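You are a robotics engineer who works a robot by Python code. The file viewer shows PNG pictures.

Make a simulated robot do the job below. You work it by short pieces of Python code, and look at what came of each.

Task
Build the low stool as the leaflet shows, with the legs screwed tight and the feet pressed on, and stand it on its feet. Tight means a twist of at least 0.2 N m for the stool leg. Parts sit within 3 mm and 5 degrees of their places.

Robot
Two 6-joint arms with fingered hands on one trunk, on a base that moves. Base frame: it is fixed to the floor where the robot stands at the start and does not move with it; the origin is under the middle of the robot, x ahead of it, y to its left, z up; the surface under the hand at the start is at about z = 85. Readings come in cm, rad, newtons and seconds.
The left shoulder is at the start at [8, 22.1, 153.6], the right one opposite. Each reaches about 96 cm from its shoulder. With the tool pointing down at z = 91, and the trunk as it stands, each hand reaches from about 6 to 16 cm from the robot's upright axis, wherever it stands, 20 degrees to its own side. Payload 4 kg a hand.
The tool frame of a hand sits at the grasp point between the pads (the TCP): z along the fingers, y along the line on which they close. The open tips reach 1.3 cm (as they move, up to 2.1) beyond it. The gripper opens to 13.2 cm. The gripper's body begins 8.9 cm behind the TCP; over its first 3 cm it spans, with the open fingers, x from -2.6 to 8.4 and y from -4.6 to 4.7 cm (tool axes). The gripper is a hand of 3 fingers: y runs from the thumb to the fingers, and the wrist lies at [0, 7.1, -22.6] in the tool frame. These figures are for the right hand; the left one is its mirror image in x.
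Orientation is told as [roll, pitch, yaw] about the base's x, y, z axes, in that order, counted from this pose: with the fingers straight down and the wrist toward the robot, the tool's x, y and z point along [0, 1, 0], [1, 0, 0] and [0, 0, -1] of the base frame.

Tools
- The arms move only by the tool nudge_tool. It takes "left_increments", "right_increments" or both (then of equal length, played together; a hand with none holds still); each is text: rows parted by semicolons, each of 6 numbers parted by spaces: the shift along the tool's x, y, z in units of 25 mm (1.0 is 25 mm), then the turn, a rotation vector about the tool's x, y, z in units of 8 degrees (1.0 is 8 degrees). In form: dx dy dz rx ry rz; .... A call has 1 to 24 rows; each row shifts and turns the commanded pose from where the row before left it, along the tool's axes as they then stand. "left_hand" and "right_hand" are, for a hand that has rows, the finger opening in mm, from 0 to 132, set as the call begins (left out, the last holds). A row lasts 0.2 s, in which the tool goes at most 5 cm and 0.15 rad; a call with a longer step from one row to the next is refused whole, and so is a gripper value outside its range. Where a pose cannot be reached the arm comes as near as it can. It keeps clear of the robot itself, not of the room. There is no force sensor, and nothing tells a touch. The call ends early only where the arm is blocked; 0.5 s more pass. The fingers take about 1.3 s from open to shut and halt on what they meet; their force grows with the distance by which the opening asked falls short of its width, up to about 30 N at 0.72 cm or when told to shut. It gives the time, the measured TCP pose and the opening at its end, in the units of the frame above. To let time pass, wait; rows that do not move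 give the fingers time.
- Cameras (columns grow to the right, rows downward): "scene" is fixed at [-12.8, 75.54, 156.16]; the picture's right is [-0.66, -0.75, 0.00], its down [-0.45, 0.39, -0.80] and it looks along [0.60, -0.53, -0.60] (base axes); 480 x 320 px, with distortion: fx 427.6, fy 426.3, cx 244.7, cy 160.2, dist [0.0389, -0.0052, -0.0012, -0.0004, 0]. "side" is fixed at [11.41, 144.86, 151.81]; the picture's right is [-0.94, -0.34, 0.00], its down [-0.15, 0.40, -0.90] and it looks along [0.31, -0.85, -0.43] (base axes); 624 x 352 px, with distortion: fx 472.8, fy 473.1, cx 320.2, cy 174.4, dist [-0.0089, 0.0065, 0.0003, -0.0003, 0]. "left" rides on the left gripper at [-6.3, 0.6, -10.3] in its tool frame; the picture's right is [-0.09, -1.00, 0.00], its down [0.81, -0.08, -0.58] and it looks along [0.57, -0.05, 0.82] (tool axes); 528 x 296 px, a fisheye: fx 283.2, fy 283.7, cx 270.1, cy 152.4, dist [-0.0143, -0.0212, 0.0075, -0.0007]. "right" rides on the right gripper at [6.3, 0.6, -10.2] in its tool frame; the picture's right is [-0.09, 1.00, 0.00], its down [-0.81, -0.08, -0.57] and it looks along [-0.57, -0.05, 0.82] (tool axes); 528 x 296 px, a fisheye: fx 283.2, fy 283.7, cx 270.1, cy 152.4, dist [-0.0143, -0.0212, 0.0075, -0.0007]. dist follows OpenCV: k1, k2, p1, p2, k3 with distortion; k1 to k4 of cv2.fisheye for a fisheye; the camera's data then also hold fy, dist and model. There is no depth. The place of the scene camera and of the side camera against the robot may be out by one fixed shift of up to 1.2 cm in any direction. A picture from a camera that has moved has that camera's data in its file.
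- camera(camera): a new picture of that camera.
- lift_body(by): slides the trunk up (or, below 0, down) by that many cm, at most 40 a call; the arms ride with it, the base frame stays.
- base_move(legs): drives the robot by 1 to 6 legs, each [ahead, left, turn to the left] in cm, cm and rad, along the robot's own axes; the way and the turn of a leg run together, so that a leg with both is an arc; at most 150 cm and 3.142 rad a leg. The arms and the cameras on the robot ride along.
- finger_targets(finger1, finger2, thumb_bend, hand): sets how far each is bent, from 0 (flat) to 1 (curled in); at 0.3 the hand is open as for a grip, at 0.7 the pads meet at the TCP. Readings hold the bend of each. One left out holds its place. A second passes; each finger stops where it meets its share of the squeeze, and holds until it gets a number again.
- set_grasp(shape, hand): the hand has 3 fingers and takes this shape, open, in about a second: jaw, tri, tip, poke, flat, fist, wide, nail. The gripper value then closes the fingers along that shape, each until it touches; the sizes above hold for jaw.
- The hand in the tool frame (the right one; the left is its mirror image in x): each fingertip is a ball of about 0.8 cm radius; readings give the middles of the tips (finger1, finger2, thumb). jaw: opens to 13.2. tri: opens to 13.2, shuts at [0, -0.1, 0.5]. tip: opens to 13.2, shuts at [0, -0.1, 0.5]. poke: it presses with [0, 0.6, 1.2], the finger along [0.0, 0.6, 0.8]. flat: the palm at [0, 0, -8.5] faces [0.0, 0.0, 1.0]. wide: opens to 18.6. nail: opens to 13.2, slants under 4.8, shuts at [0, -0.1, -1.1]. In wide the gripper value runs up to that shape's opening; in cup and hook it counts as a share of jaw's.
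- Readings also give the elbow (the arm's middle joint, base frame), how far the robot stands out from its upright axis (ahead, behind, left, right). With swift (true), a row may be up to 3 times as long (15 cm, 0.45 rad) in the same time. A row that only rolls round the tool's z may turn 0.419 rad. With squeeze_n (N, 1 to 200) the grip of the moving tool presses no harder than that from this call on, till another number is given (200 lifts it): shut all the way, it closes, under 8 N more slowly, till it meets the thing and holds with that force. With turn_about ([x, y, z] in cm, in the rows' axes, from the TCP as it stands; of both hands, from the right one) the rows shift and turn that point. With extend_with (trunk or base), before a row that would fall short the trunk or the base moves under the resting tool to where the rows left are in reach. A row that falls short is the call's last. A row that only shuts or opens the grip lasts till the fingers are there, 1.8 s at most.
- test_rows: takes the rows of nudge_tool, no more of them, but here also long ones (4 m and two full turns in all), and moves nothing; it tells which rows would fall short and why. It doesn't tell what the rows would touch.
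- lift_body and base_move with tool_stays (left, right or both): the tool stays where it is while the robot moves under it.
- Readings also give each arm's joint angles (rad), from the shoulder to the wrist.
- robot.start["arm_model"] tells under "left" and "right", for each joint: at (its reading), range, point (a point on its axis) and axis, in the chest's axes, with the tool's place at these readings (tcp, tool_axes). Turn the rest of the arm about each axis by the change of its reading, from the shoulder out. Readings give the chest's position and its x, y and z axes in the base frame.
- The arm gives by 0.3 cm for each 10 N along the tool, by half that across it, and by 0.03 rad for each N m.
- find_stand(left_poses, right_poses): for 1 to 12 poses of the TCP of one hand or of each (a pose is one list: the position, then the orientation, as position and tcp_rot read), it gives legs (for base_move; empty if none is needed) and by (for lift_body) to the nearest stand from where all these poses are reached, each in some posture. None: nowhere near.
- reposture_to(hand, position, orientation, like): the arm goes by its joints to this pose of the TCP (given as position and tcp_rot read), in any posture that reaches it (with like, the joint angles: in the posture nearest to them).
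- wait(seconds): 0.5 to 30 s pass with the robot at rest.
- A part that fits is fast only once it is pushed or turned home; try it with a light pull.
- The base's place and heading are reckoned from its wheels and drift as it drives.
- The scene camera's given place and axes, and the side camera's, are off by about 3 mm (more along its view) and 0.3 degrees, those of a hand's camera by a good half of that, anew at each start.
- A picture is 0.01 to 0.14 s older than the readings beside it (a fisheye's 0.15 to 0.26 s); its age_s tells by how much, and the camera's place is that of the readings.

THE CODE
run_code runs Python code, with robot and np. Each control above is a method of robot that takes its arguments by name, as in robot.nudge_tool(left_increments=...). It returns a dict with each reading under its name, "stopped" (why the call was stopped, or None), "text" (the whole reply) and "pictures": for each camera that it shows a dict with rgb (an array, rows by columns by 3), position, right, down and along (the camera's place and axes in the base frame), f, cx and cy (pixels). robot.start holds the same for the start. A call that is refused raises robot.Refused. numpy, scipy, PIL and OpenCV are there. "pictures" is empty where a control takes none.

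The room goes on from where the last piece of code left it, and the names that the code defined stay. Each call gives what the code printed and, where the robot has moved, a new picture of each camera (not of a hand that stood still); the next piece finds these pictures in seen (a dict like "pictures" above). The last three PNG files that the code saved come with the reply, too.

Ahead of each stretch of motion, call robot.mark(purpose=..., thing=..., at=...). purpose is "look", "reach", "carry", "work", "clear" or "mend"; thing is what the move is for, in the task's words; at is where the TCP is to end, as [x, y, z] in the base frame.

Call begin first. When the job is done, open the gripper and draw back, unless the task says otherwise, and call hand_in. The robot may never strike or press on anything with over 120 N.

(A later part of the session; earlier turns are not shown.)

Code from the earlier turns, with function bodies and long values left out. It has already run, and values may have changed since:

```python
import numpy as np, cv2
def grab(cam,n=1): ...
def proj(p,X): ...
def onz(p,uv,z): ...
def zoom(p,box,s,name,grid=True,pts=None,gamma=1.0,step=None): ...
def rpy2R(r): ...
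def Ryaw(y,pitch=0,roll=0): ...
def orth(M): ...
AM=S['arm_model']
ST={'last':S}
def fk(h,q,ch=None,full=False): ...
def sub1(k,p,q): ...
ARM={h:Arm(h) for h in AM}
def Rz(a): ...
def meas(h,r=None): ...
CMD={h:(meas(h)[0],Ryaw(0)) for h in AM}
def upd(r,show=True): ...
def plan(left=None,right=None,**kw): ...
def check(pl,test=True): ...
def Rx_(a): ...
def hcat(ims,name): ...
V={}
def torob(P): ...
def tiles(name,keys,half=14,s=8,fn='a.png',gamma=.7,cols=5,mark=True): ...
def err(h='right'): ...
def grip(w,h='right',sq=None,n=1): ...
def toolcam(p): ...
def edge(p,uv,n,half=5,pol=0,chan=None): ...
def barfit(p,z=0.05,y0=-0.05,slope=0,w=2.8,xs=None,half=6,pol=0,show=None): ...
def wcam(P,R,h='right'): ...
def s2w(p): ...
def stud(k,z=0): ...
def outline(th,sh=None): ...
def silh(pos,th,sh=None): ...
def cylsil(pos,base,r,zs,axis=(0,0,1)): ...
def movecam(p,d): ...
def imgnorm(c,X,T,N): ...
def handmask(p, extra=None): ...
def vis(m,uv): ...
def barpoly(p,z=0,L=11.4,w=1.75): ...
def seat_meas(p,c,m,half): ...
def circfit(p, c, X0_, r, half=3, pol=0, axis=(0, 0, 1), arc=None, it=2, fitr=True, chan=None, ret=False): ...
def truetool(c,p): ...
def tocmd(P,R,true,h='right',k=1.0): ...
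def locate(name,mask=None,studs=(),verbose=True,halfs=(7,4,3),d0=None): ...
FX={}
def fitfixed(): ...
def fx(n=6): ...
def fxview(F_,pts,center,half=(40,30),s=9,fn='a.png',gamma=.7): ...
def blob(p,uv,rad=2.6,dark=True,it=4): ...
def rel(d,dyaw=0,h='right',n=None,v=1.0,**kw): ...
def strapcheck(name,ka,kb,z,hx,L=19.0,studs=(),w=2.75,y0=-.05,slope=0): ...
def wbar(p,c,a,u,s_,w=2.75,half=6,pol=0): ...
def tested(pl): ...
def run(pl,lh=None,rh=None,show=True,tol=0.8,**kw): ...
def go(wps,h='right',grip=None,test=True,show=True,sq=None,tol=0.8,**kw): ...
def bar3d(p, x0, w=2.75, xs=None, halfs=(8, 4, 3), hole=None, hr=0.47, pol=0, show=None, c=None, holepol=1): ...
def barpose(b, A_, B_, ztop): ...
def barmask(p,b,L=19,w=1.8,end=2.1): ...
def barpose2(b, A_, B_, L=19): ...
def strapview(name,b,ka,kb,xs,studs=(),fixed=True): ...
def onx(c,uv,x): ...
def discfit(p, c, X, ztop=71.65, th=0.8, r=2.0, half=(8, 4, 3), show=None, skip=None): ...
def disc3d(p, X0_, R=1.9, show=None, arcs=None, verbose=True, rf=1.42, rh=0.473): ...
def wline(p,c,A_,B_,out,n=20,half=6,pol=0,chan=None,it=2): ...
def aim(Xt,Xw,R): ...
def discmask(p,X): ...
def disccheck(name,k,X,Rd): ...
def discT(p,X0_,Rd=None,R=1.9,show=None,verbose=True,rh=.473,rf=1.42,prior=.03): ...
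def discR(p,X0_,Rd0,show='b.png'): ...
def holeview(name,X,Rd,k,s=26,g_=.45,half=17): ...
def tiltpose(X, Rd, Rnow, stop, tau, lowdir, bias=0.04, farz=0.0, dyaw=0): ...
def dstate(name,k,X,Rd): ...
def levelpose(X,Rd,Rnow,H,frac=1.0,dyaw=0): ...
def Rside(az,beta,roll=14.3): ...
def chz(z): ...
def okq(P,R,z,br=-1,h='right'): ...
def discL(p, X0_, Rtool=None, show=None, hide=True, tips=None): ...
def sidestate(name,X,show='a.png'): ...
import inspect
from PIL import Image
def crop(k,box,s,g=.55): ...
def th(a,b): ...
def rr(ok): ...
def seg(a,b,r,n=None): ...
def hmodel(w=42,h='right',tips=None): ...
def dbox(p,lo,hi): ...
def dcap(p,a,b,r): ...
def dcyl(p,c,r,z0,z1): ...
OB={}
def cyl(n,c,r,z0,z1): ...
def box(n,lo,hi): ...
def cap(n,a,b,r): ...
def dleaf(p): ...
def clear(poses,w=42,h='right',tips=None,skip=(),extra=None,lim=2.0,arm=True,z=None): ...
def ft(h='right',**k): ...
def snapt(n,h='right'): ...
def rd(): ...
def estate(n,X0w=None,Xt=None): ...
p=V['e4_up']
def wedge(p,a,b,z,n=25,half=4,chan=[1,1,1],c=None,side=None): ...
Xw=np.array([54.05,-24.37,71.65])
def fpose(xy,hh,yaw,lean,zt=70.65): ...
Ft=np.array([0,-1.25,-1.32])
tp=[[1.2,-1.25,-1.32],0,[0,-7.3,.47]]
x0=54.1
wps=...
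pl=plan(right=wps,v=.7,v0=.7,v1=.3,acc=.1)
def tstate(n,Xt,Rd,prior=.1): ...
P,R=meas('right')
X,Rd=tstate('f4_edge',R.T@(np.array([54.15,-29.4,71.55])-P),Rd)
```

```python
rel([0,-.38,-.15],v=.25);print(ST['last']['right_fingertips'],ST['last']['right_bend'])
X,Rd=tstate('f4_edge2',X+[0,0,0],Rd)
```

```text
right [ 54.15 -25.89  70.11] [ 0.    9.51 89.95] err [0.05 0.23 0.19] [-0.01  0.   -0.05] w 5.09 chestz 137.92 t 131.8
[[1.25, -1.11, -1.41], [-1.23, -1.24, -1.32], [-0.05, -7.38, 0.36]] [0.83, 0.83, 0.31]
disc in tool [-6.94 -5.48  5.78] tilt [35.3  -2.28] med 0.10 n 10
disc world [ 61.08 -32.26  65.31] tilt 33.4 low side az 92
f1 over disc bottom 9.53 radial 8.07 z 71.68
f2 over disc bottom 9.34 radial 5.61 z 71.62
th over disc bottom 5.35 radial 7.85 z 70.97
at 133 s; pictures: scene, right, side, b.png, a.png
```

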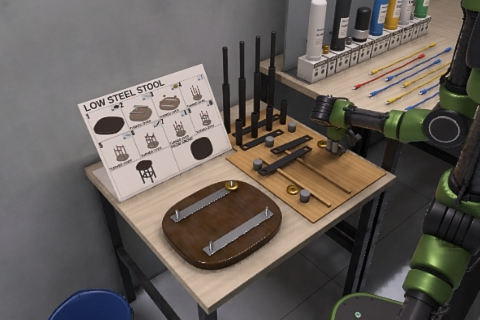

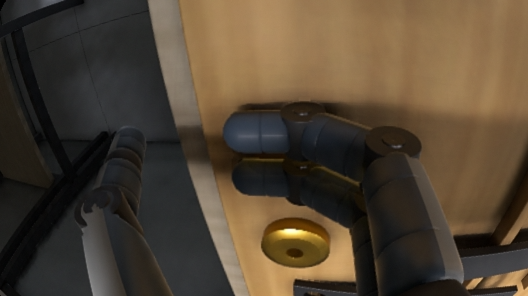

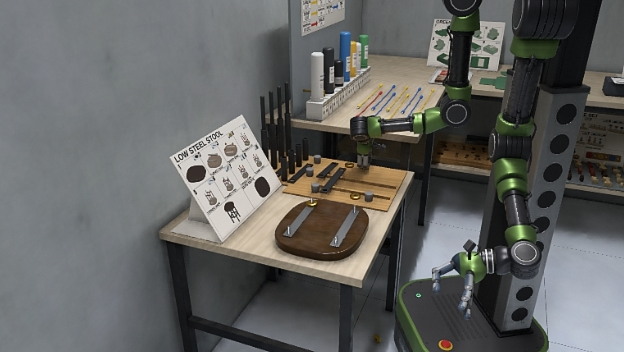

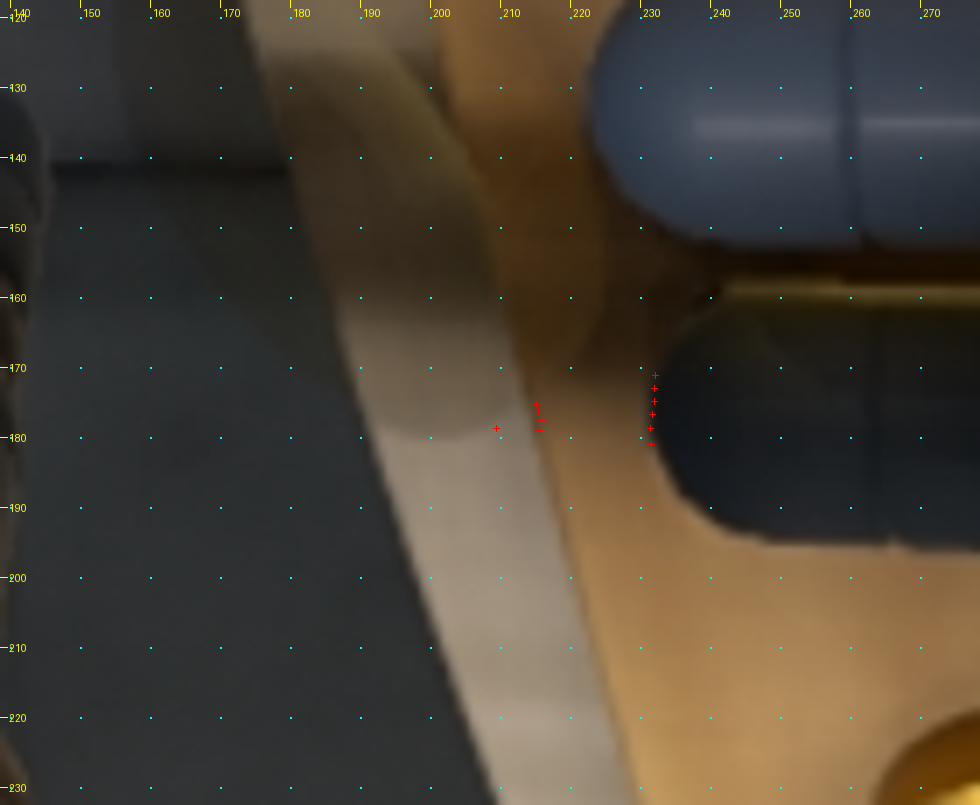

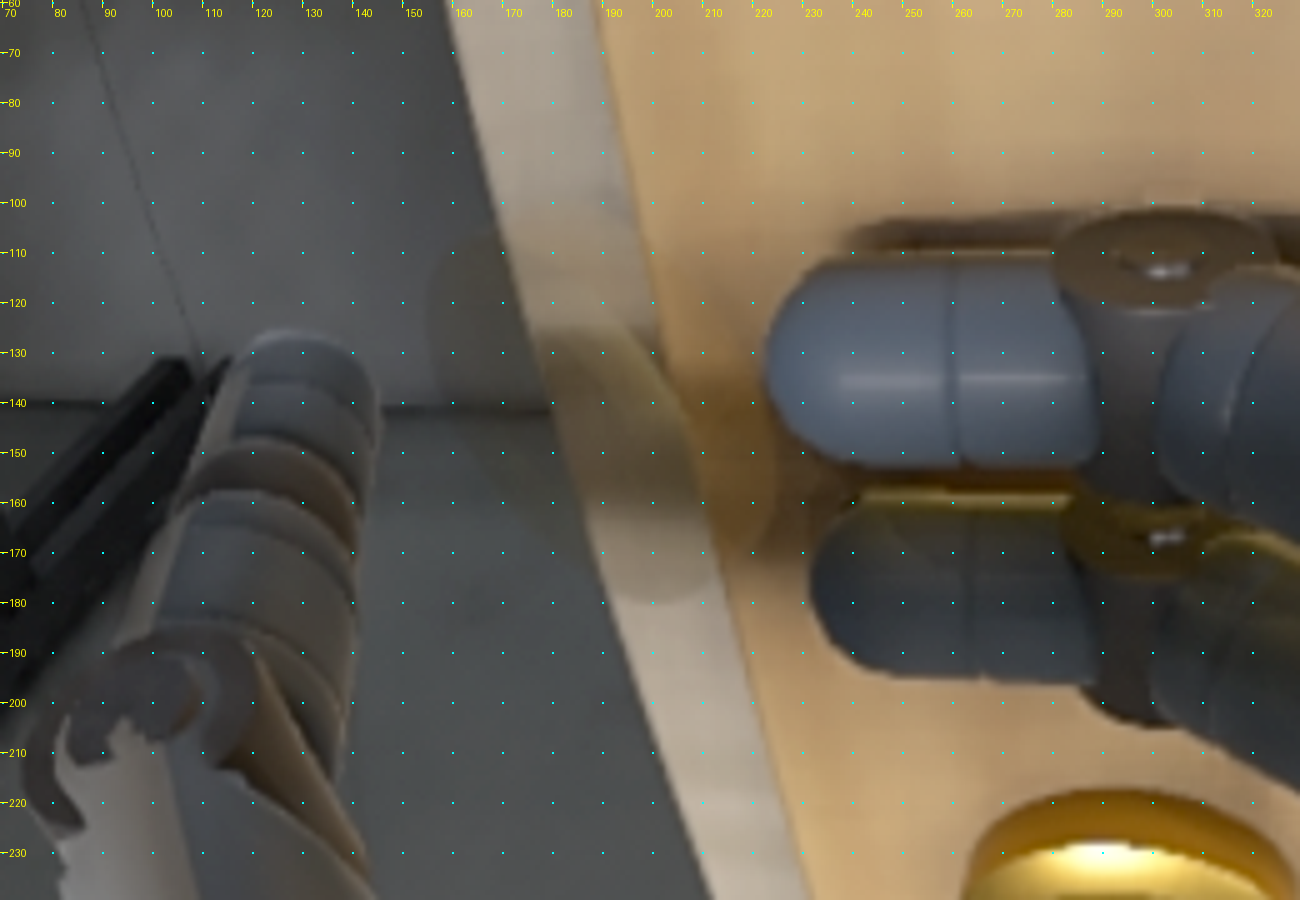

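```python
robot.mark(purpose='mend',thing='disc',at=[float(x) for x in CMD['right'][0]])
fr=[]
for i in range(6):
    r=robot.camera(camera='side');fr.append(r['pictures']['side']['rgb'])
r=robot.wait(seconds=1.5);upd(r,False)
F_=fx(6)
ims=[Image.fromarray(f).crop((250,200,500,352)).resize((500,304),Image.LANCZOS) for f in fr[:3]];hcat(ims,'a.png')
zoom(F_['side'],(180,170,520,352),4,'b.png',gamma=.6)
zoom(F_['scene'],(200,150,480,320),4,'c.png',gamma=.6)
```

```text
at 135 s; pictures: scene, side, a.png, b.png, c.png
```

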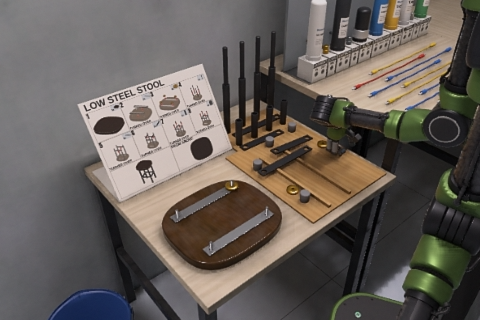

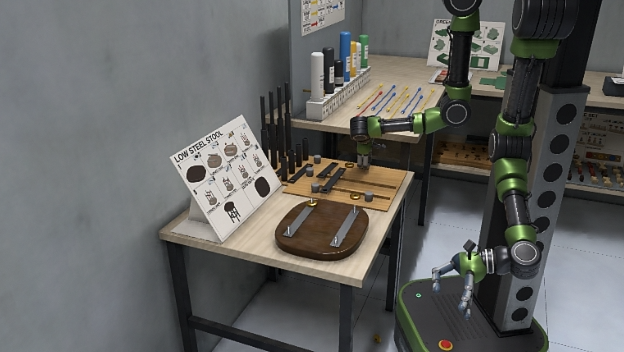

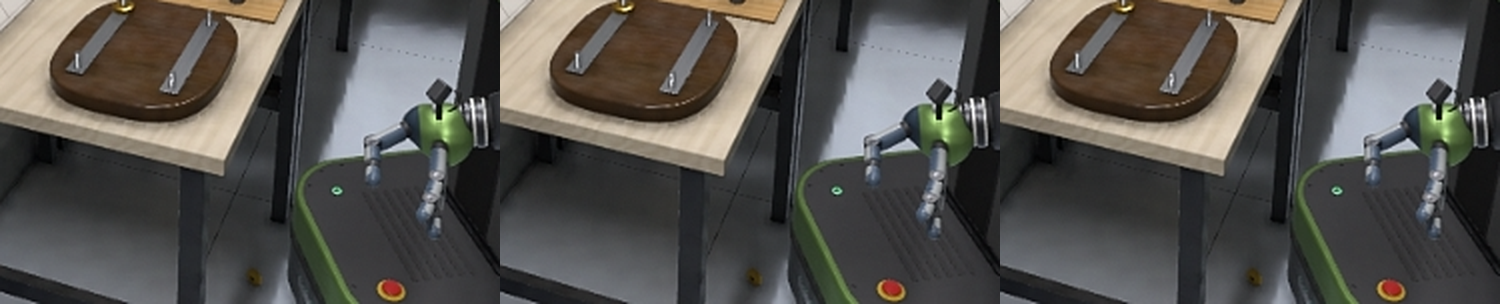

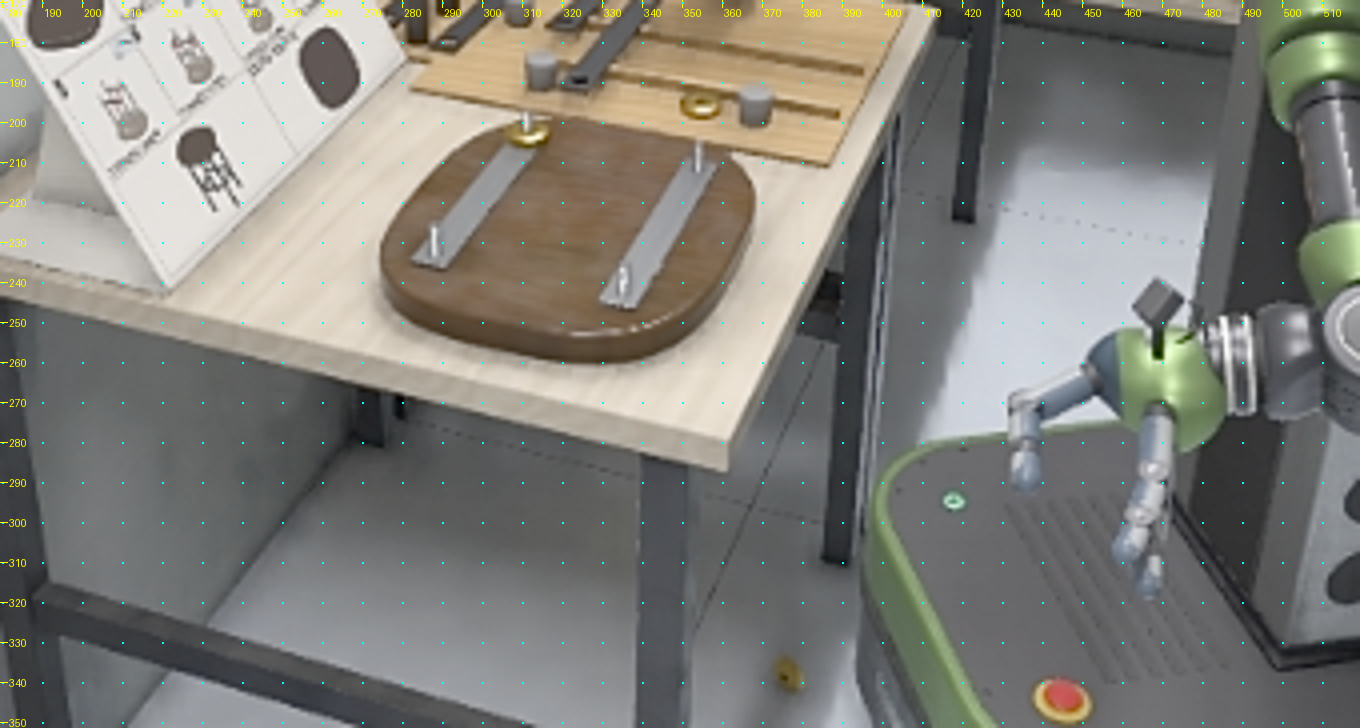

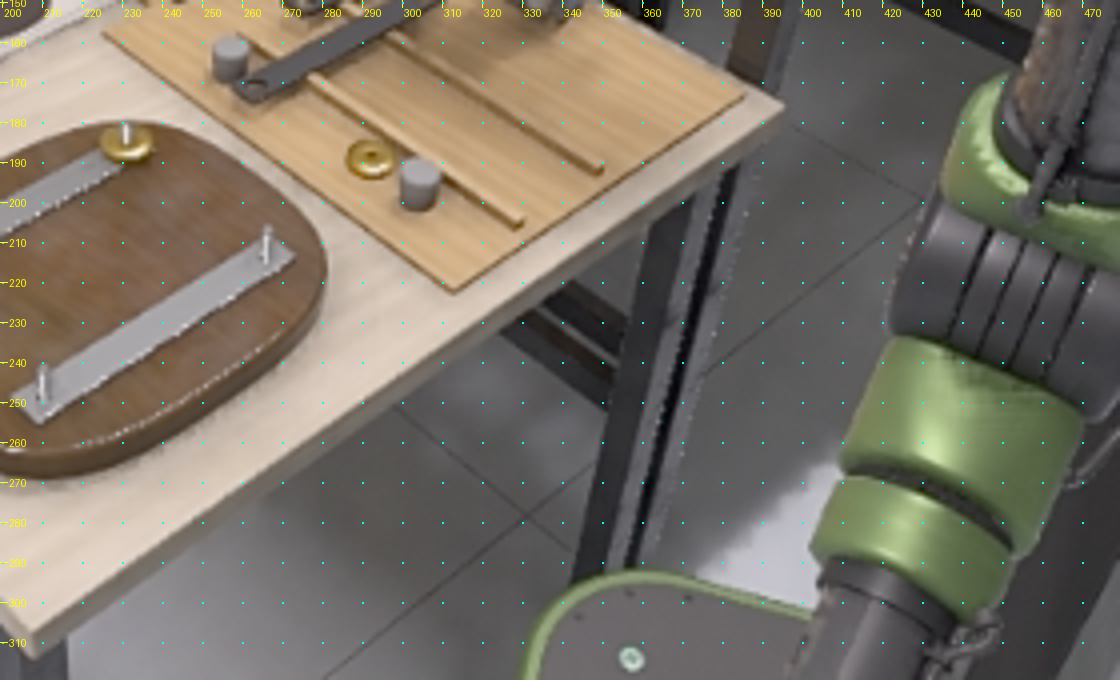

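```python
S=grab('side',30);Sc=grab('scene',20)
zoom(S,(356,318,396,352),24,'a.png',gamma=.55,step=5)
cs=FX['side'];cc=FX['scene']
for z in (0.5,1.9):print(z,onz(cs,(376.3,338.3),z))
D0=onz(cs,(376.3,338.3),1.9);print('scene px',proj(cc,D0), 'dist',np.linalg.norm(D0-cs['position']))
print('NR leg foot',onz(cs,(385,310),0),onz(cs,(391,311),0))
print('FR leg foot',onz(cs,(272,281),0))
print('base corner', onz(cs,(398,300),25),onz(cs,(398,300),30))
print('table corner NL',onz(cs,(361,279.5),70.3))
print(ST['last']['stands out'],ST['last']['robot x, y, heading'])
zoom(S,(320,255,470,352),8,'b.png',gamma=.55)
print(robot.start['arm_model']['right'])
```

```text
0.5 [40.65 -6.56  0.5 ]
1.9 [40.37 -5.16  1.9 ]
scene px [309.33 331.73] dist 213.32467284348414
NR leg foot [ 41.26 -25.6    0.  ] [ 38.51 -25.9    0.  ]
FR leg foot [ 99.43 -26.65   0.  ]
base corner [32.72 -4.92 25.  ] [31.86  0.99 30.  ]
table corner NL [36.01 43.96 70.3 ]
[42.6, 29.0, 53.4, 49.1] [5.95, -6.67, 0.527]
{'at': [0.20909, 0.62291, 0.0, 0.71855, -0.14835, -2.02214, -0.22654], 'range': [[-1.8675, 1.8675], [-1.15192, 2.16421], [0.0, 0.0], [0.03491, 2.56563], [-2.86234, 2.86234], [-2.00713, 2.00713], [-3.00197, 3.00197]], 'point': [[7.4, -22.05, 10.41], [7.44, -22.05, 0.05], [13.89, -23.42, -9.07], [31.96, -27.24, -28.1], [41.56, -29.28, -34.25], [63.74, -33.98, -39.45], [59.27, -33.98, -44.84]], 'axis': [[0.0037, -0.0002, -1.0], [-0.2076, -0.9782, -0.0006], [0.0, 0.0, 0.0], [-0.2076, -0.9782, -0.0006], [0.9535, -0.2022, -0.2237], [-0.173, -0.9744, 0.1435], [-0.6381, -0.0001, -0.77]], 'slides': [False, False, False, False, False, False, False], 'tcp': [56.81, -33.98, -62.06], 'tool_axes': [[0.0, 1.0, -0.0002], [1.0, 0.0, 0.0061], [0.0061, -0.0002, -1.0]]}
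at 135 s; pictures: a.png, b.png
```

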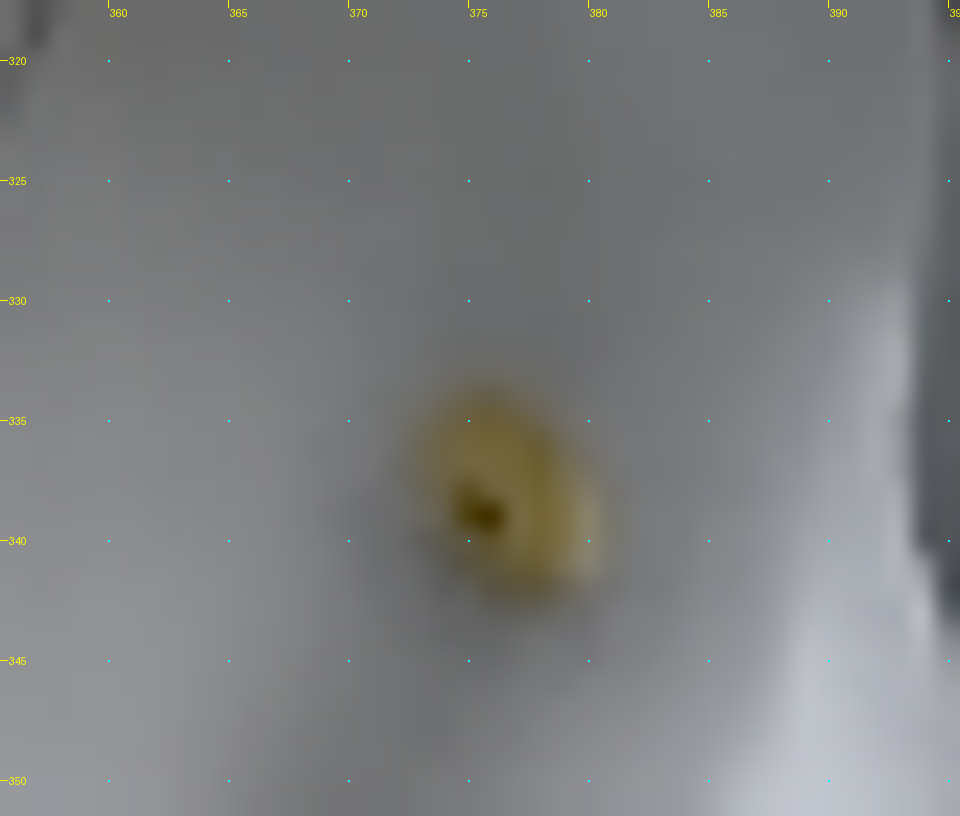

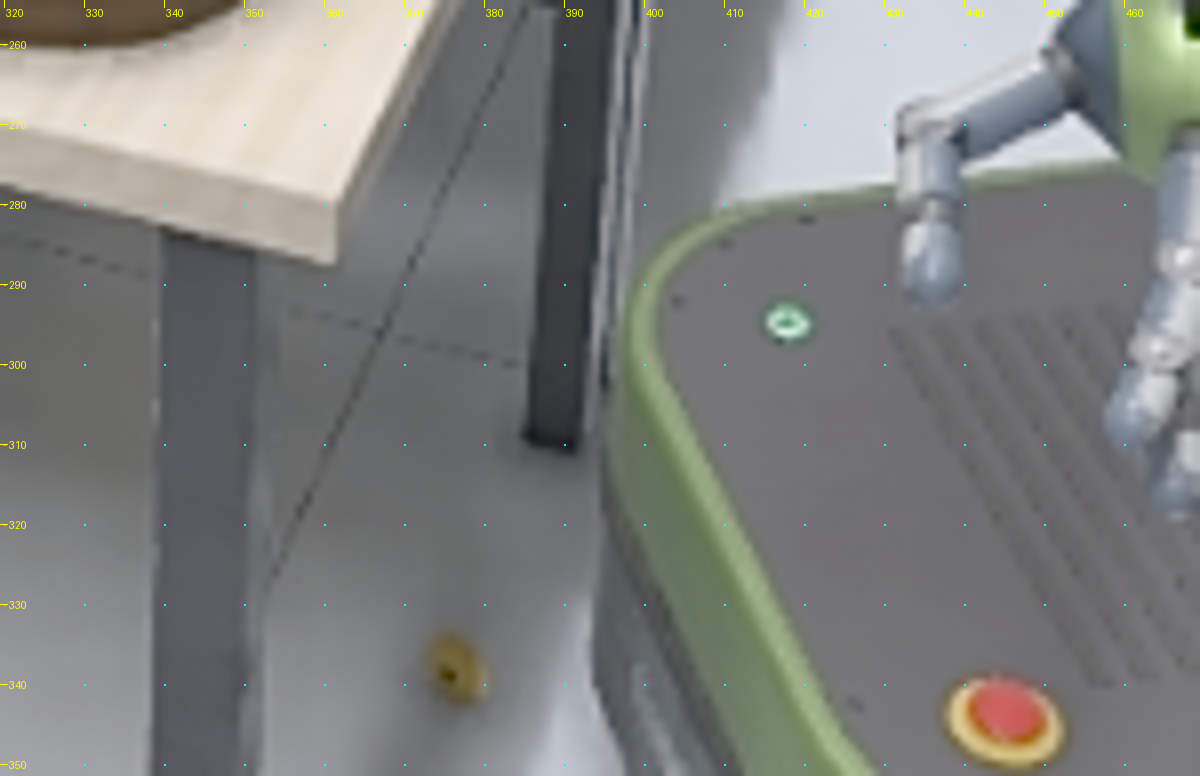

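```python
im=S['f32'];x0_,y0_,x1_,y1_=368,329,385,348
sub=im[y0_:y1_,x0_:x1_];yel=(sub[...,0]+sub[...,1])/2-sub[...,2];yel=(yel-np.median(yel))/np.maximum(sub.mean(2),25)
from scipy.spatial import ConvexHull
from scipy.ndimage import gaussian_filter
from scipy.optimize import minimize
def rend(x,y,psi,lean=0,ss=8):
    n=np.array([np.cos(psi)*np.cos(lean),np.sin(psi)*np.cos(lean),np.sin(lean)]);u=np.array([-np.sin(psi),np.cos(psi),0]);w=np.cross(n,u);a=np.linspace(0,2*np.pi,40);C_=np.outer(np.cos(a),u)+np.outer(np.sin(a),w)
    c0=np.array([x,y,1.9]);Pts=np.r_[c0+1.9*C_-.38*n,c0+1.9*C_+.38*n]
    uv=(proj(cs,Pts)-[x0_,y0_]+.5)*ss-.5;m=np.zeros(((y1_-y0_)*ss,(x1_-x0_)*ss),np.uint8);cv2.fillConvexPoly(m,np.round(uv[ConvexHull(uv).vertices]*16).astype(np.int32),255,shift=4)
    return gaussian_filter(m.reshape(y1_-y0_,ss,-1,ss).mean((1,3))/255,.8),proj(cs,c0+.45*n)
res=[]
for psi in range(0,180,10):
    def f(v):
        m,_=rend(v[0],v[1],np.radians(psi));k=(m*yel).sum()/(m*m).sum();return ((yel-k*m)**2).sum()
    o=minimize(f,[40.4,-5.2],method='Nelder-Mead',options=dict(xatol=.02,fatol=1e-4,initial_simplex=[[40.4,-5.2],[40.7,-5.2],[40.4,-4.8]]));print(psi,np.round(o.x,2),round(o.fun,3),rend(*o.x,np.radians(psi))[1])
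```

```text
0 [40.26 -5.29] 7.987 [375.6  337.88]
10 [40.14 -5.35] 10.114 [375.87 337.98]
20 [40.27 -5.31] 6.477 [375.55 338.1 ]
30 [40.25 -5.34] 3.496 [375.66 338.2 ]
40 [40.29 -5.34] 1.394 [375.63 338.31]
50 [40.28 -5.32] 0.663 [375.73 338.48]
60 [40.29 -5.35] 0.835 [375.86 338.54]
70 [40.3 -5.3] 1.41 [375.94 338.71]
80 [40.28 -5.3 ] 2.096 [376.16 338.8 ]
90 [40.28 -5.27] 2.758 [376.32 338.91]
100 [40.3  -5.28] 3.281 [376.45 338.92]
110 [40.3  -5.29] 3.65 [376.66 338.92]
120 [40.25 -5.3 ] 3.971 [376.96 338.92]
130 [40.3 -5.3] 4.207 [377.03 338.84]
140 [40.21 -5.3 ] 4.503 [377.38 338.85]
150 [40.25 -5.31] 4.783 [377.45 338.72]
160 [40.25 -5.28] 5.296 [377.54 338.69]
170 [40.29 -5.36] 6.28 [377.58 338.42]
at 135 s; pictures: none, as the robot has not moved
```

```python
SIDE30=S;S=robot.start
import types
used=set()
for n_,f_ in list(globals().items()):
    if isinstance(f_,types.FunctionType):
        def walk(co):
            import dis
            for ins in dis.get_instructions(co):
                if ins.opname=='LOAD_GLOBAL':used.add(ins.argval)
            for c_ in co.co_consts:
                if isinstance(c_,types.CodeType):walk(c_)
        if f_.__globals__ is globals():walk(f_.__code__)
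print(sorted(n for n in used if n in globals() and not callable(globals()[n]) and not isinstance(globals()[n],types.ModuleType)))
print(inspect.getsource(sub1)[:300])
print('tray NR',onz(FX['scene'],(385.5,173.5),70.67),'NL',onz(FX['scene'],(312.5,222),70.67),'table NR',onz(FX['scene'],(395.5,175),70.3))
def chB(x,y,hd,z): return np.array([x,y,z],float)+Rz(hd)@[0.2,0.6,0],Rz(hd)
def okc(P,R,ch,h='right',br=-1,m=.06):
    for q in ARM[h].sols(np.array(P,float),R,ch):
        if q[5]*br>0 and ARM[h].margin(q)>m and q[3]>.3:
            e=fk(h,q,ch,True)[2][3];er=ch[1].T@(e-ch[0])
            if er[0]<2 and abs(er[1])<18.8+min(0,-0.35*(er[0]+8)): return None
            return q
DF=np.array([40.3,-5.3,1.9])
for st in [(-13,0,0),(-11,0,0),(-11,2,10),(-11,-3,10)]:
    print('stand',st)
    for z in (76,80):
        ch=chB(*st,z);print('  floor',z,rr([y for y in range(150,300,5) if okc(DF+[0,0,1.5],Ryaw(y),ch) is not None]),end=' ');q=okc(DF+[0,0,1.5],Ryaw(233),ch)
        print(None if q is None else (np.round(q,2),np.round(fk('right',q,ch,True)[2][[3,5]],1).tolist()))
    for z in (130,137.8):
        ch=chB(*st,z)
        for nm,X_,ln,g in [('d3',(60.5,-25,72.3),5,[0,-6.4,.45]),('cor',(37.7,-27.9,71.3),10,[0,-2.5,0]),('NR',(46.67,14.78,76.7),10,[0,-2.5,0])]:
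            print('  ',z,nm,rr([y for y in range(60,300,5) if okc(aim(g,X_,Ryaw(y,ln)),Ryaw(y,ln),ch) is not None]))
ql=np.array(ST['last']['left_joint angles']);pts=fk('left',ql,None,True)[2];print([np.round(torob(x),1).tolist() for x in pts],torob(CMD['left'][0]))
print(robot.find_stand(right_poses=[[40.3,-5.3,3.4,0,0,float(np.radians(-127))]])['text'])
```

```text
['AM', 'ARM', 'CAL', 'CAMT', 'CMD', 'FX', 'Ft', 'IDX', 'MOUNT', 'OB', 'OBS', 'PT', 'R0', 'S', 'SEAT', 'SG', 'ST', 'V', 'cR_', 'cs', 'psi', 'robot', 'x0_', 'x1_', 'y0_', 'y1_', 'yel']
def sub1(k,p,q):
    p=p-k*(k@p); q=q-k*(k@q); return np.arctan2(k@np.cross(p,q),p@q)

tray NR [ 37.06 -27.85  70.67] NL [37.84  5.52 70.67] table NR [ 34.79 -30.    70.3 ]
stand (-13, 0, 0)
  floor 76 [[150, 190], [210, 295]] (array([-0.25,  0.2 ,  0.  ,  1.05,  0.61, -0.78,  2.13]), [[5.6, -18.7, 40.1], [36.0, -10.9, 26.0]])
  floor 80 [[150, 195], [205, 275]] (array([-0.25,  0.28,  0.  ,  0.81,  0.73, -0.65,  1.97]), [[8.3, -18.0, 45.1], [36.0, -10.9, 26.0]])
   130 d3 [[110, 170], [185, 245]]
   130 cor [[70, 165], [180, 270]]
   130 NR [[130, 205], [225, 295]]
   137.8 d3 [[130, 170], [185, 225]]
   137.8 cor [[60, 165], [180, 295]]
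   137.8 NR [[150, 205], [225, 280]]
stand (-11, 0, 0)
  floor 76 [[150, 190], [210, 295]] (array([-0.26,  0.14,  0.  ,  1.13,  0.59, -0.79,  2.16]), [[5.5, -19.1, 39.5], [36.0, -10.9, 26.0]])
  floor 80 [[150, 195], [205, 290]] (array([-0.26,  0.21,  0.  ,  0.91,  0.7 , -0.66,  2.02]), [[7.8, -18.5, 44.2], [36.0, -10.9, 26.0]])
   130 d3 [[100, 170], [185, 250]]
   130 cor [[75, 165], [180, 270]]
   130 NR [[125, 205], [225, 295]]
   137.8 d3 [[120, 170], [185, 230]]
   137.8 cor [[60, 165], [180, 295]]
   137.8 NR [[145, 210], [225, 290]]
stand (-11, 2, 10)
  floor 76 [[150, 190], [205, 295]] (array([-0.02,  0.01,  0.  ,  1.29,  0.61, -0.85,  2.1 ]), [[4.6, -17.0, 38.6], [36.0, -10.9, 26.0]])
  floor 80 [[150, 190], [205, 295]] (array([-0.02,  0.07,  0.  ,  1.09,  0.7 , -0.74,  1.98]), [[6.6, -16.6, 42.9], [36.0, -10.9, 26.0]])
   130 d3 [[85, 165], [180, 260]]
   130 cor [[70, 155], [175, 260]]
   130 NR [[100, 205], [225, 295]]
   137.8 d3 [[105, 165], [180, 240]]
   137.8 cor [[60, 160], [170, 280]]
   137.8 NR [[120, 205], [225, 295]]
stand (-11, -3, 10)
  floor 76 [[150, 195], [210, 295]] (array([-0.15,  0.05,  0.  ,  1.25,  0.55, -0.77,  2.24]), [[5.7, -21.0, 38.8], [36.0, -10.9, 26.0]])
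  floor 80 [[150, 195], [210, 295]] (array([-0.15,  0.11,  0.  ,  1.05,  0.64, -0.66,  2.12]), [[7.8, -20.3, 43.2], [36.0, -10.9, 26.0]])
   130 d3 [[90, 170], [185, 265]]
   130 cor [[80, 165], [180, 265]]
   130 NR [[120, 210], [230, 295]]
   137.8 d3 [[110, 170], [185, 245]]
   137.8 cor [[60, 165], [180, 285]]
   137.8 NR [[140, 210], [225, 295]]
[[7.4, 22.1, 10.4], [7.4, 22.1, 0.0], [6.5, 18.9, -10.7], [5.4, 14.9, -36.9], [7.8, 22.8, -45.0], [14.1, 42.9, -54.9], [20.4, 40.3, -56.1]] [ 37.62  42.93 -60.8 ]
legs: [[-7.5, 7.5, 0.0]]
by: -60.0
at 135 s; pictures: scene, side
```

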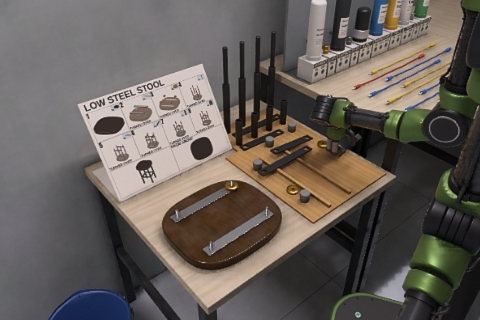

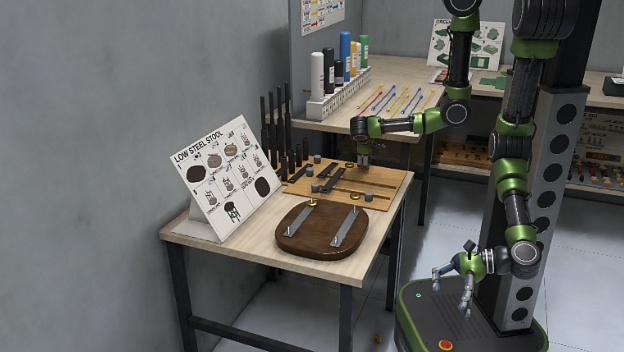

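```python
for st in [(-9,2,10),(-6,2,10),(-4,2,10),(-6,6,10),(-6,0,20),(-4.3,-4,30),(-7,-7,30)]:
    print('stand',st)
    for z in (75.5,80):
      for ln in (0,-10):
        ch=chB(*st,z);print('  floor',z,ln,rr([y for y in range(0,150,5) if okc(DF+[0,0,1.5],Ryaw(y,ln),ch) is not None]),end=' ');q=okc(DF+[0,0,1.5],Ryaw(55,ln),ch)
        print(None if q is None else (np.round(q,2),np.round((fk('right',q,ch,True)[2][[3,5]]-[st[0],st[1],0])@ch[1],1).tolist()))
    for z in (137.8,):
        ch=chB(*st,z)
        for nm,X_,ln,g in [('d3',(60.5,-25,72.3),5,[0,-6.4,.45]),('cor',(37.7,-27.9,71.3),10,[0,-2.5,0]),('NR',(46.67,14.78,76.7),10,[0,-2.5,0]),('NL',(46.67,33.78,76.7),0,[0,0,0])]:
            print('  ',z,nm,rr([y for y in range(60,300,5) if okc(aim(g,X_,Ryaw(y,ln)),Ryaw(y,ln),ch) is not None]),end='')
    print()
print(robot.find_stand(right_poses=[[40.3,-5.3,3.4,0,0,float(np.radians(55))]])['text'])
print(robot.start['text'][:1500])
```

```text
stand (-9, 2, 10)
  floor 75.5 0 [[0, 145]] (array([-0.24,  0.3 ,  0.  ,  0.92, -0.35, -1.84, -0.54]), [[22.2, -18.0, 40.9], [52.3, -10.8, 26.0]])
  floor 75.5 -10 [[0, 145]] (array([-0.19,  0.18,  0.  ,  1.13, -0.29, -1.75, -0.59]), [[17.9, -19.5, 39.3], [49.4, -13.6, 26.9]])
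  floor 80 0 [[0, 145]] (array([-0.24,  0.43,  0.  ,  0.57, -0.34, -1.62, -0.46]), [[26.2, -17.0, 47.6], [52.3, -10.8, 26.0]])
  floor 80 -10 [[0, 145]] (array([-0.19,  0.25,  0.  ,  0.88, -0.28, -1.58, -0.54]), [[20.5, -19.0, 44.7], [49.4, -13.6, 26.9]])
   137.8 d3 [[100, 165], [180, 245]]   137.8 cor [[60, 160], [170, 275]]   137.8 NR [[115, 210], [225, 295]]   137.8 NL []
stand (-6, 2, 10)
  floor 75.5 0 [[0, 5], [35, 145]] (array([-0.26,  0.21,  0.  ,  1.06, -0.34, -1.88, -0.52]), [[18.9, -18.5, 39.7], [49.3, -10.2, 26.0]])
  floor 75.5 -10 [[0, 145]] (array([-0.21,  0.09,  0.  ,  1.24, -0.28, -1.78, -0.57]), [[14.9, -19.9, 38.6], [46.5, -13.1, 26.9]])
  floor 80 0 [[0, 145]] (array([-0.26,  0.3 ,  0.  ,  0.78, -0.33, -1.7 , -0.46]), [[21.9, -17.6, 45.4], [49.3, -10.2, 26.0]])
  floor 80 -10 [[0, 145]] (array([-0.21,  0.16,  0.  ,  1.01, -0.27, -1.62, -0.52]), [[17.1, -19.4, 43.6], [46.5, -13.1, 26.9]])
   137.8 d3 [[85, 165], [180, 260]]   137.8 cor [[60, 155], [200, 270]]   137.8 NR [[105, 210], [225, 295]]   137.8 NL [[195, 225], [240, 270]]
stand (-4, 2, 10)
  floor 75.5 0 [[45, 145]] (array([-0.28,  0.15,  0.  ,  1.13, -0.33, -1.91, -0.51]), [[16.8, -18.8, 39.1], [47.4, -9.9, 26.0]])
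  floor 75.5 -10 [[0, 145]] (array([-0.23,  0.04,  0.  ,  1.3 , -0.27, -1.79, -0.55]), [[12.9, -20.2, 38.3], [44.5, -12.7, 26.9]])
  floor 80 0 [[0, 145]] (array([-0.29,  0.23,  0.  ,  0.88, -0.32, -1.74, -0.45]), [[19.5, -18.0, 44.4], [47.4, -9.9, 26.0]])
  floor 80 -10 [[0, 145]] (array([-0.23,  0.1 ,  0.  ,  1.09, -0.26, -1.64, -0.51]), [[15.0, -19.7, 43.1], [44.5, -12.7, 26.9]])
   137.8 d3 [[80, 165], [180, 265]]   137.8 cor [[60, 145], [210, 265]]   137.8 NR [[100, 210], [230, 295]]   137.8 NL [[185, 225], [240, 280]]
stand (-6, 6, 10)
  floor 75.5 0 [[35, 145]] (array([-0.18,  0.16,  0.  ,  1.12, -0.39, -1.87, -0.61]), [[17.3, -19.7, 39.2], [48.6, -14.2, 26.0]])
  floor 75.5 -10 [[0, 145]] (array([-0.12,  0.05,  0.  ,  1.28, -0.32, -1.76, -0.66]), [[13.6, -20.8, 38.3], [45.8, -17.0, 26.9]])
  floor 80 0 [[0, 145]] (array([-0.18,  0.24,  0.  ,  0.87, -0.38, -1.7 , -0.54]), [[20.1, -19.3, 44.6], [48.6, -14.2, 26.0]])
  floor 80 -10 [[0, 145]] (array([-0.12,  0.11,  0.  ,  1.07, -0.31, -1.61, -0.61]), [[15.7, -20.5, 43.3], [45.8, -17.0, 26.9]])
   137.8 d3 [[85, 160], [175, 250]]   137.8 cor [[60, 145], [185, 265]]   137.8 NR [[90, 205], [225, 295]]   137.8 NL [[165, 220], [240, 295]]
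stand (-6, 0, 20)
  floor 75.5 0 [[50, 145]] (array([-0.12,  0.11,  0.  ,  1.18, -0.33, -1.92, -0.51]), [[15.8, -20.5, 38.8], [47.5, -16.8, 26.0]])
  floor 75.5 -10 [[0, 145]] (array([-0.07,  0.  ,  0.  ,  1.34, -0.27, -1.8 , -0.55]), [[11.7, -21.2, 38.1], [44.2, -19.1, 26.9]])
  floor 80 0 [[0, 145]] (array([-0.12,  0.19,  0.  ,  0.94, -0.31, -1.76, -0.45]), [[18.3, -20.2, 43.9], [47.5, -16.8, 26.0]])
  floor 80 -10 [[0, 145]] (array([-0.07,  0.06,  0.  ,  1.13, -0.26, -1.65, -0.51]), [[13.8, -21.1, 42.9], [44.2, -19.1, 26.9]])
   137.8 d3 [[75, 165], [180, 270]]   137.8 cor [[60, 130], [200, 265]]   137.8 NR [[95, 210], [230, 295]]   137.8 NL [[175, 225], [245, 290]]
stand (-4.3, -4, 30)
  floor 75.5 0 [[60, 145]] None
  floor 75.5 -10 [[0, 145]] (array([ 0.02, -0.09,  0.  ,  1.44, -0.23, -1.83, -0.46]), [[8.1, -21.5, 37.9], [40.7, -22.1, 26.9]])
  floor 80 0 [[0, 145]] (array([-0.03,  0.08,  0.  ,  1.08, -0.27, -1.81, -0.39]), [[14.5, -21.3, 43.0], [44.4, -20.4, 26.0]])
  floor 80 -10 [[0, 145]] (array([ 0.02, -0.04,  0.  ,  1.25, -0.22, -1.69, -0.43]), [[10.1, -21.5, 42.4], [40.7, -22.1, 26.9]])
   137.8 d3 [[60, 165], [180, 290]]   137.8 cor [[60, 110], [185, 260]]   137.8 NR [[110, 215], [235, 295]]   137.8 NL [[165, 230], [245, 295]]
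stand (-7, -7, 30)
  floor 75.5 0 [[0, 0], [55, 145]] (array([-0.06,  0.13,  0.  ,  1.16, -0.26, -1.95, -0.39]), [[16.4, -21.0, 38.9], [48.2, -19.2, 26.0]])
  floor 75.5 -10 [[0, 145]] (array([-0.02,  0.01,  0.  ,  1.33, -0.21, -1.83, -0.42]), [[12.1, -21.4, 38.1], [44.6, -20.9, 26.9]])
  floor 80 0 [[0, 145]] (array([-0.06,  0.2 ,  0.  ,  0.92, -0.25, -1.78, -0.35]), [[19.0, -20.8, 44.1], [48.2, -19.2, 26.0]])
  floor 80 -10 [[0, 145]] (array([-0.02,  0.07,  0.  ,  1.12, -0.21, -1.68, -0.39]), [[14.1, -21.4, 42.9], [44.6, -20.9, 26.9]])
   137.8 d3 [[70, 170], [185, 285]]   137.8 cor [[65, 130], [205, 270]]   137.8 NR [[105, 215], [235, 295]]   137.8 NL [[205, 230], [245, 270]]
legs: [[7.5, 15.0, 0.0]]
by: -60.0
clock: 0.0
left_position: [62.69, 27.01, 93.37]
left_tcp_rot: [-0.001, 0.001, 0.001]
left_width: 13.19
left_shape: jaw
left_bend: [0.3, 0.3, 0.3]
left_fingertips: [[-1.18, 7.33, 0.5], [1.27, 7.4, 0.5], [-0.02, -7.58, 0.36]]
left_joint angles: [0.08, 0.895, 0.0, 0.267, -0.052, -1.857, -0.077]
left_elbow: [39.52, 24.85, 133.27]
right_position: [57.51, -34.06, 91.17]
right_tcp_rot: [0.001, 0.003, -0.001]
right_width: 13.17
right_shape: jaw
right_bend: [0.3, 0.3, 0.3]
right_fingertips: [[1.21, 7.42, 0.53], [-1.19, 7.42, 0.53], [0.03, -7.5, 0.41]]
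right_joint angles: [0.209, 0.623, 0.0, 0.719, -0.148, -2.023, -0.227]
right_elbow: [32.43, -27.4, 125.51]
trunk travel left (down, up): [-78.9, 5.1]
robot x, y, heading: [0.03, 0.11, 0.001]
stands out: [75.5, 29.0, 31.1, 38.7]
chest position: [0.63, 0.1, 153.52]
chest axes: [[1.0, 0.0, -0.0037], [0.0, 1.0, 0.0002], [0.0037, -0.0002, 1.0]]
at 135 s; pictures: scene, side
```

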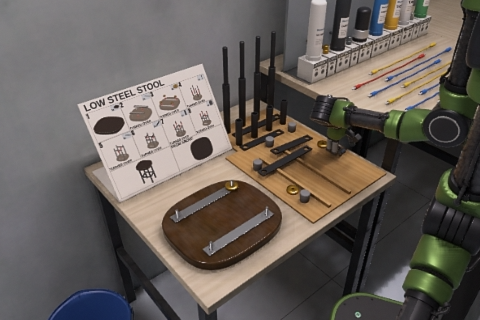

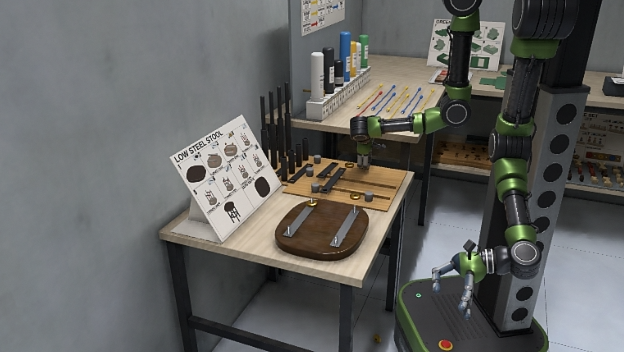

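```python
WC=[np.eye(3),np.zeros(3)]
def meas(h,r=None):
    r=r or ST['last']; return WC[0]@np.array(r[h+'_position'],float)+WC[1],WC[0]@rpy2R(r[h+'_tcp_rot'])
def chest(r=None):
    r=r or ST['last']; return WC[0]@np.array(r['chest position'])+WC[1],WC[0]@orth(np.array(r['chest axes']).T)
_grab0=grab
def grab(cam,n=1):
    p=_grab0(cam,n)
    if cam in AM:
        p['position']=WC[0]@np.array(p['position'])+WC[1]
        for k in ('right','down','along'):p[k]=WC[0]@np.array(p[k])
    return p
def basepose(r=None):
    x,y,t=(r or ST['last'])['robot x, y, heading'];return WC[0]@np.array([x,y,0.])+WC[1],WC[0]@Rz(np.degrees(t))
def drive(legs,stay=None):
    b0=basepose();r=robot.base_move(legs=legs,**({'tool_stays':stay} if stay else {}));b1=basepose(r);Q=b1[1]@b0[1].T
    for h in AM:
        if stay not in (h,'both'):CMD[h]=(b1[0]+Q@(CMD[h][0]-b0[0]),Q@CMD[h][1])
    upd(r);print('base',b1[0],np.degrees(np.arctan2(b1[1][1,0],b1[1][0,0])));return r
def arcleg(x,y,hd):
    b=basepose();d=b[1].T@(np.array([x,y,0.])-b[0]);t=np.radians(hd)-np.arctan2(b[1][1,0],b[1][0,0])
    if abs(t)>1e-4:d=Rz(-np.degrees(t)/2)@d*(t/2)/np.sin(t/2)
    return [float(d[0]),float(d[1]),float(t)]
def mark(pu,th_,at): robot.mark(purpose=pu,thing=th_,at=[float(x) for x in at])
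OB.pop('disc4')
TH=np.array([0,-7.35,.45]);Rh=Ryaw(125,-3);Ph=aim(TH,(60.55,-25.1,71.65+.65+2.2),Rh)
P,R=CMD['right']
wps=[(P+[0,3.0,4.6],R,2.5),(Ph+[-1,0,1.0],Rz(-10)@Rh,1.5),(Ph,Rh)]
pl=plan(right=wps,v=2.5);check(pl);clear(pl['right'],tips=tp)
print(arcleg(-9,2,10))
mark('reach','disc',Ph)
go(wps,v=2.5,sq=20)
r=ft(finger1=.765,finger2=.765)
r=drive([arcleg(-9,2,10)],'right')
```

```text
right n 8 min margin 0.28 maxstep 0.11 bad [] qend [ 0.29 -0.21  0.    1.82 -0.61 -1.38 -1.9 ]
every row is in reach
right fingertips at the last pose, as now bent (base frame): [[56.0, -20.7, 76.7], [58.1, -19.4, 76.6], [60.5, -25.1, 74.5]]
clear: [('tray', (1.32, 0, (-1.2, -1.2, -1.3))), ('table', (1.69, 0, (-1.2, -1.2, -1.3))), ('disc3', (1.96, 7, (0.0, -7.3, 0.5)))]
[-11.117984904566917, 13.348152866072635, -0.35246707480056694]
right [ 56.36 -18.87  75.27] [ -0.17  -3.15 124.73] err [ 0.01  0.24 -0.06] [ 0.22 -0.05 -0.28] w 5.1 chestz 137.8 t 137.0
right [ 56.35 -18.87  75.26] [ -0.17  -3.09 124.62] err [-0.    0.24 -0.07] [ 0.18 -0.09 -0.39] w 5.62 chestz 137.8 t 137.8
tips [[1.19, -0.35, -0.4], [-1.16, -0.3, -0.31], [-0.05, -7.38, 0.36]] bend [0.77, 0.76, 0.31]
left [21.49 50.95 77.39] [-75.92  -0.11 116.54] err [-0.33 -0.21  0.33] [0.07 0.13 0.03] w 7.21 chestz 137.77 t 141.9
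right [ 55.73 -20.08  75.3 ] [  0.23  -3.15 123.24] err [-0.62 -0.97 -0.03] [-0.    0.27 -1.74] w 5.76 chestz 137.77 t 141.9
base [-9.22  2.48  0.  ] 8.70895848598851
at 142 s; pictures: scene, right, left, side
```

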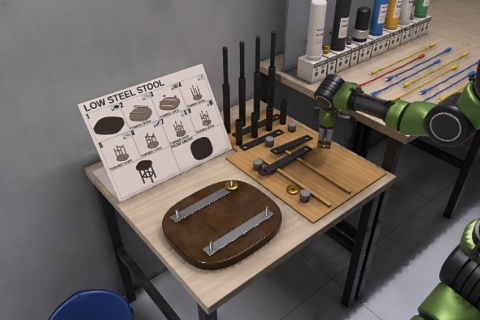

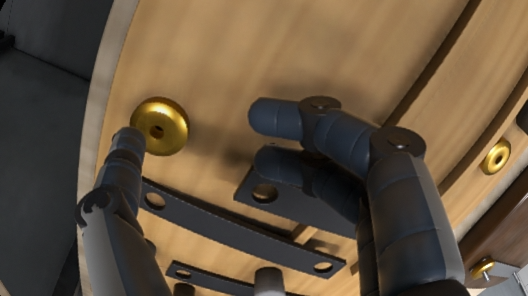

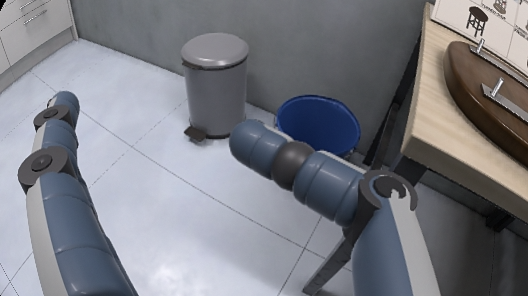

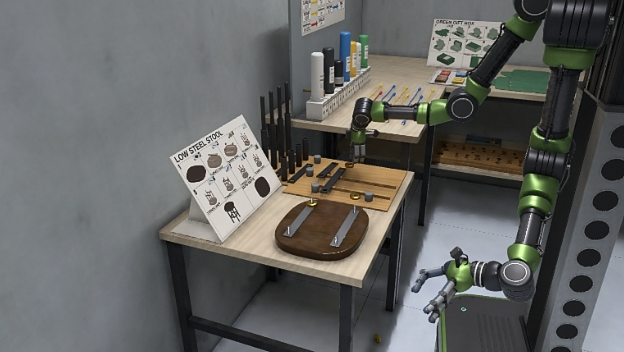

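```python
p=snapt('h3_pre');P,R=meas('right');c=wcam(P,R)
ims=[zoom(p,(470,130,525,185),9,None,step=5),zoom(p,(455,245,510,296),9,None,step=5,gamma=.7)];hcat(ims,'b.png')
X=discL(p,R.T@(np.array([59.9,-26.2,71.65])-P),tips=p['tips'],show='a.png');print('disc3',P+R@X)
zt=(P+R@X)[2]-1
a,U=wedge(p,(60,-30.0),(50,-29.6),zt,n=11,half=8,chan=[-.6,0,1.]);print(np.round(a[:,[0,1,3]],2).tolist())
a,U=wedge(p,(62,-31.8),(48,-31.2),zt-.38,n=11,half=8,chan=[-.33,-.33,-.33]);print(np.round(a[:,[0,1,3]],2).tolist())
print('disc2',onz(c,(497,156),71.67),'b1b',onz(c,(264,191),72.55),'b2b',onz(c,(155,200),71.35),'b2a',onz(c,(323,266.5),72.78))
Fq=fx(10);zoom(Fq['scene'],(330,90,450,200),9,'c.png',gamma=.7)
```

```text
disc in tool [ 0.7  -7.07  2.38] med 0.74 n 22
disc3 [ 58.93 -26.26  72.54]
[[60.06, -30.33, 2.7], [58.04, -30.28, 2.88], [57.03, -30.26, 2.64], [56.01, -30.22, 2.52], [55.0, -30.2, 2.82]]
Traceback (most recent call last):
  File "code113", line 6, in <module>
    a,U=wedge(p,(62,-31.8),(48,-31.2),zt-.38,n=11,half=8,chan=[-.33,-.33,-.33]);print(np.round(a[:,[0,1,3]],2).tolist())
                                                                                               ~^^^^^^^^^^^
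IndexError: too many indices for array: array is 1-dimensional, but 2 were indexed
at 142 s; pictures: b.png, a.png
```

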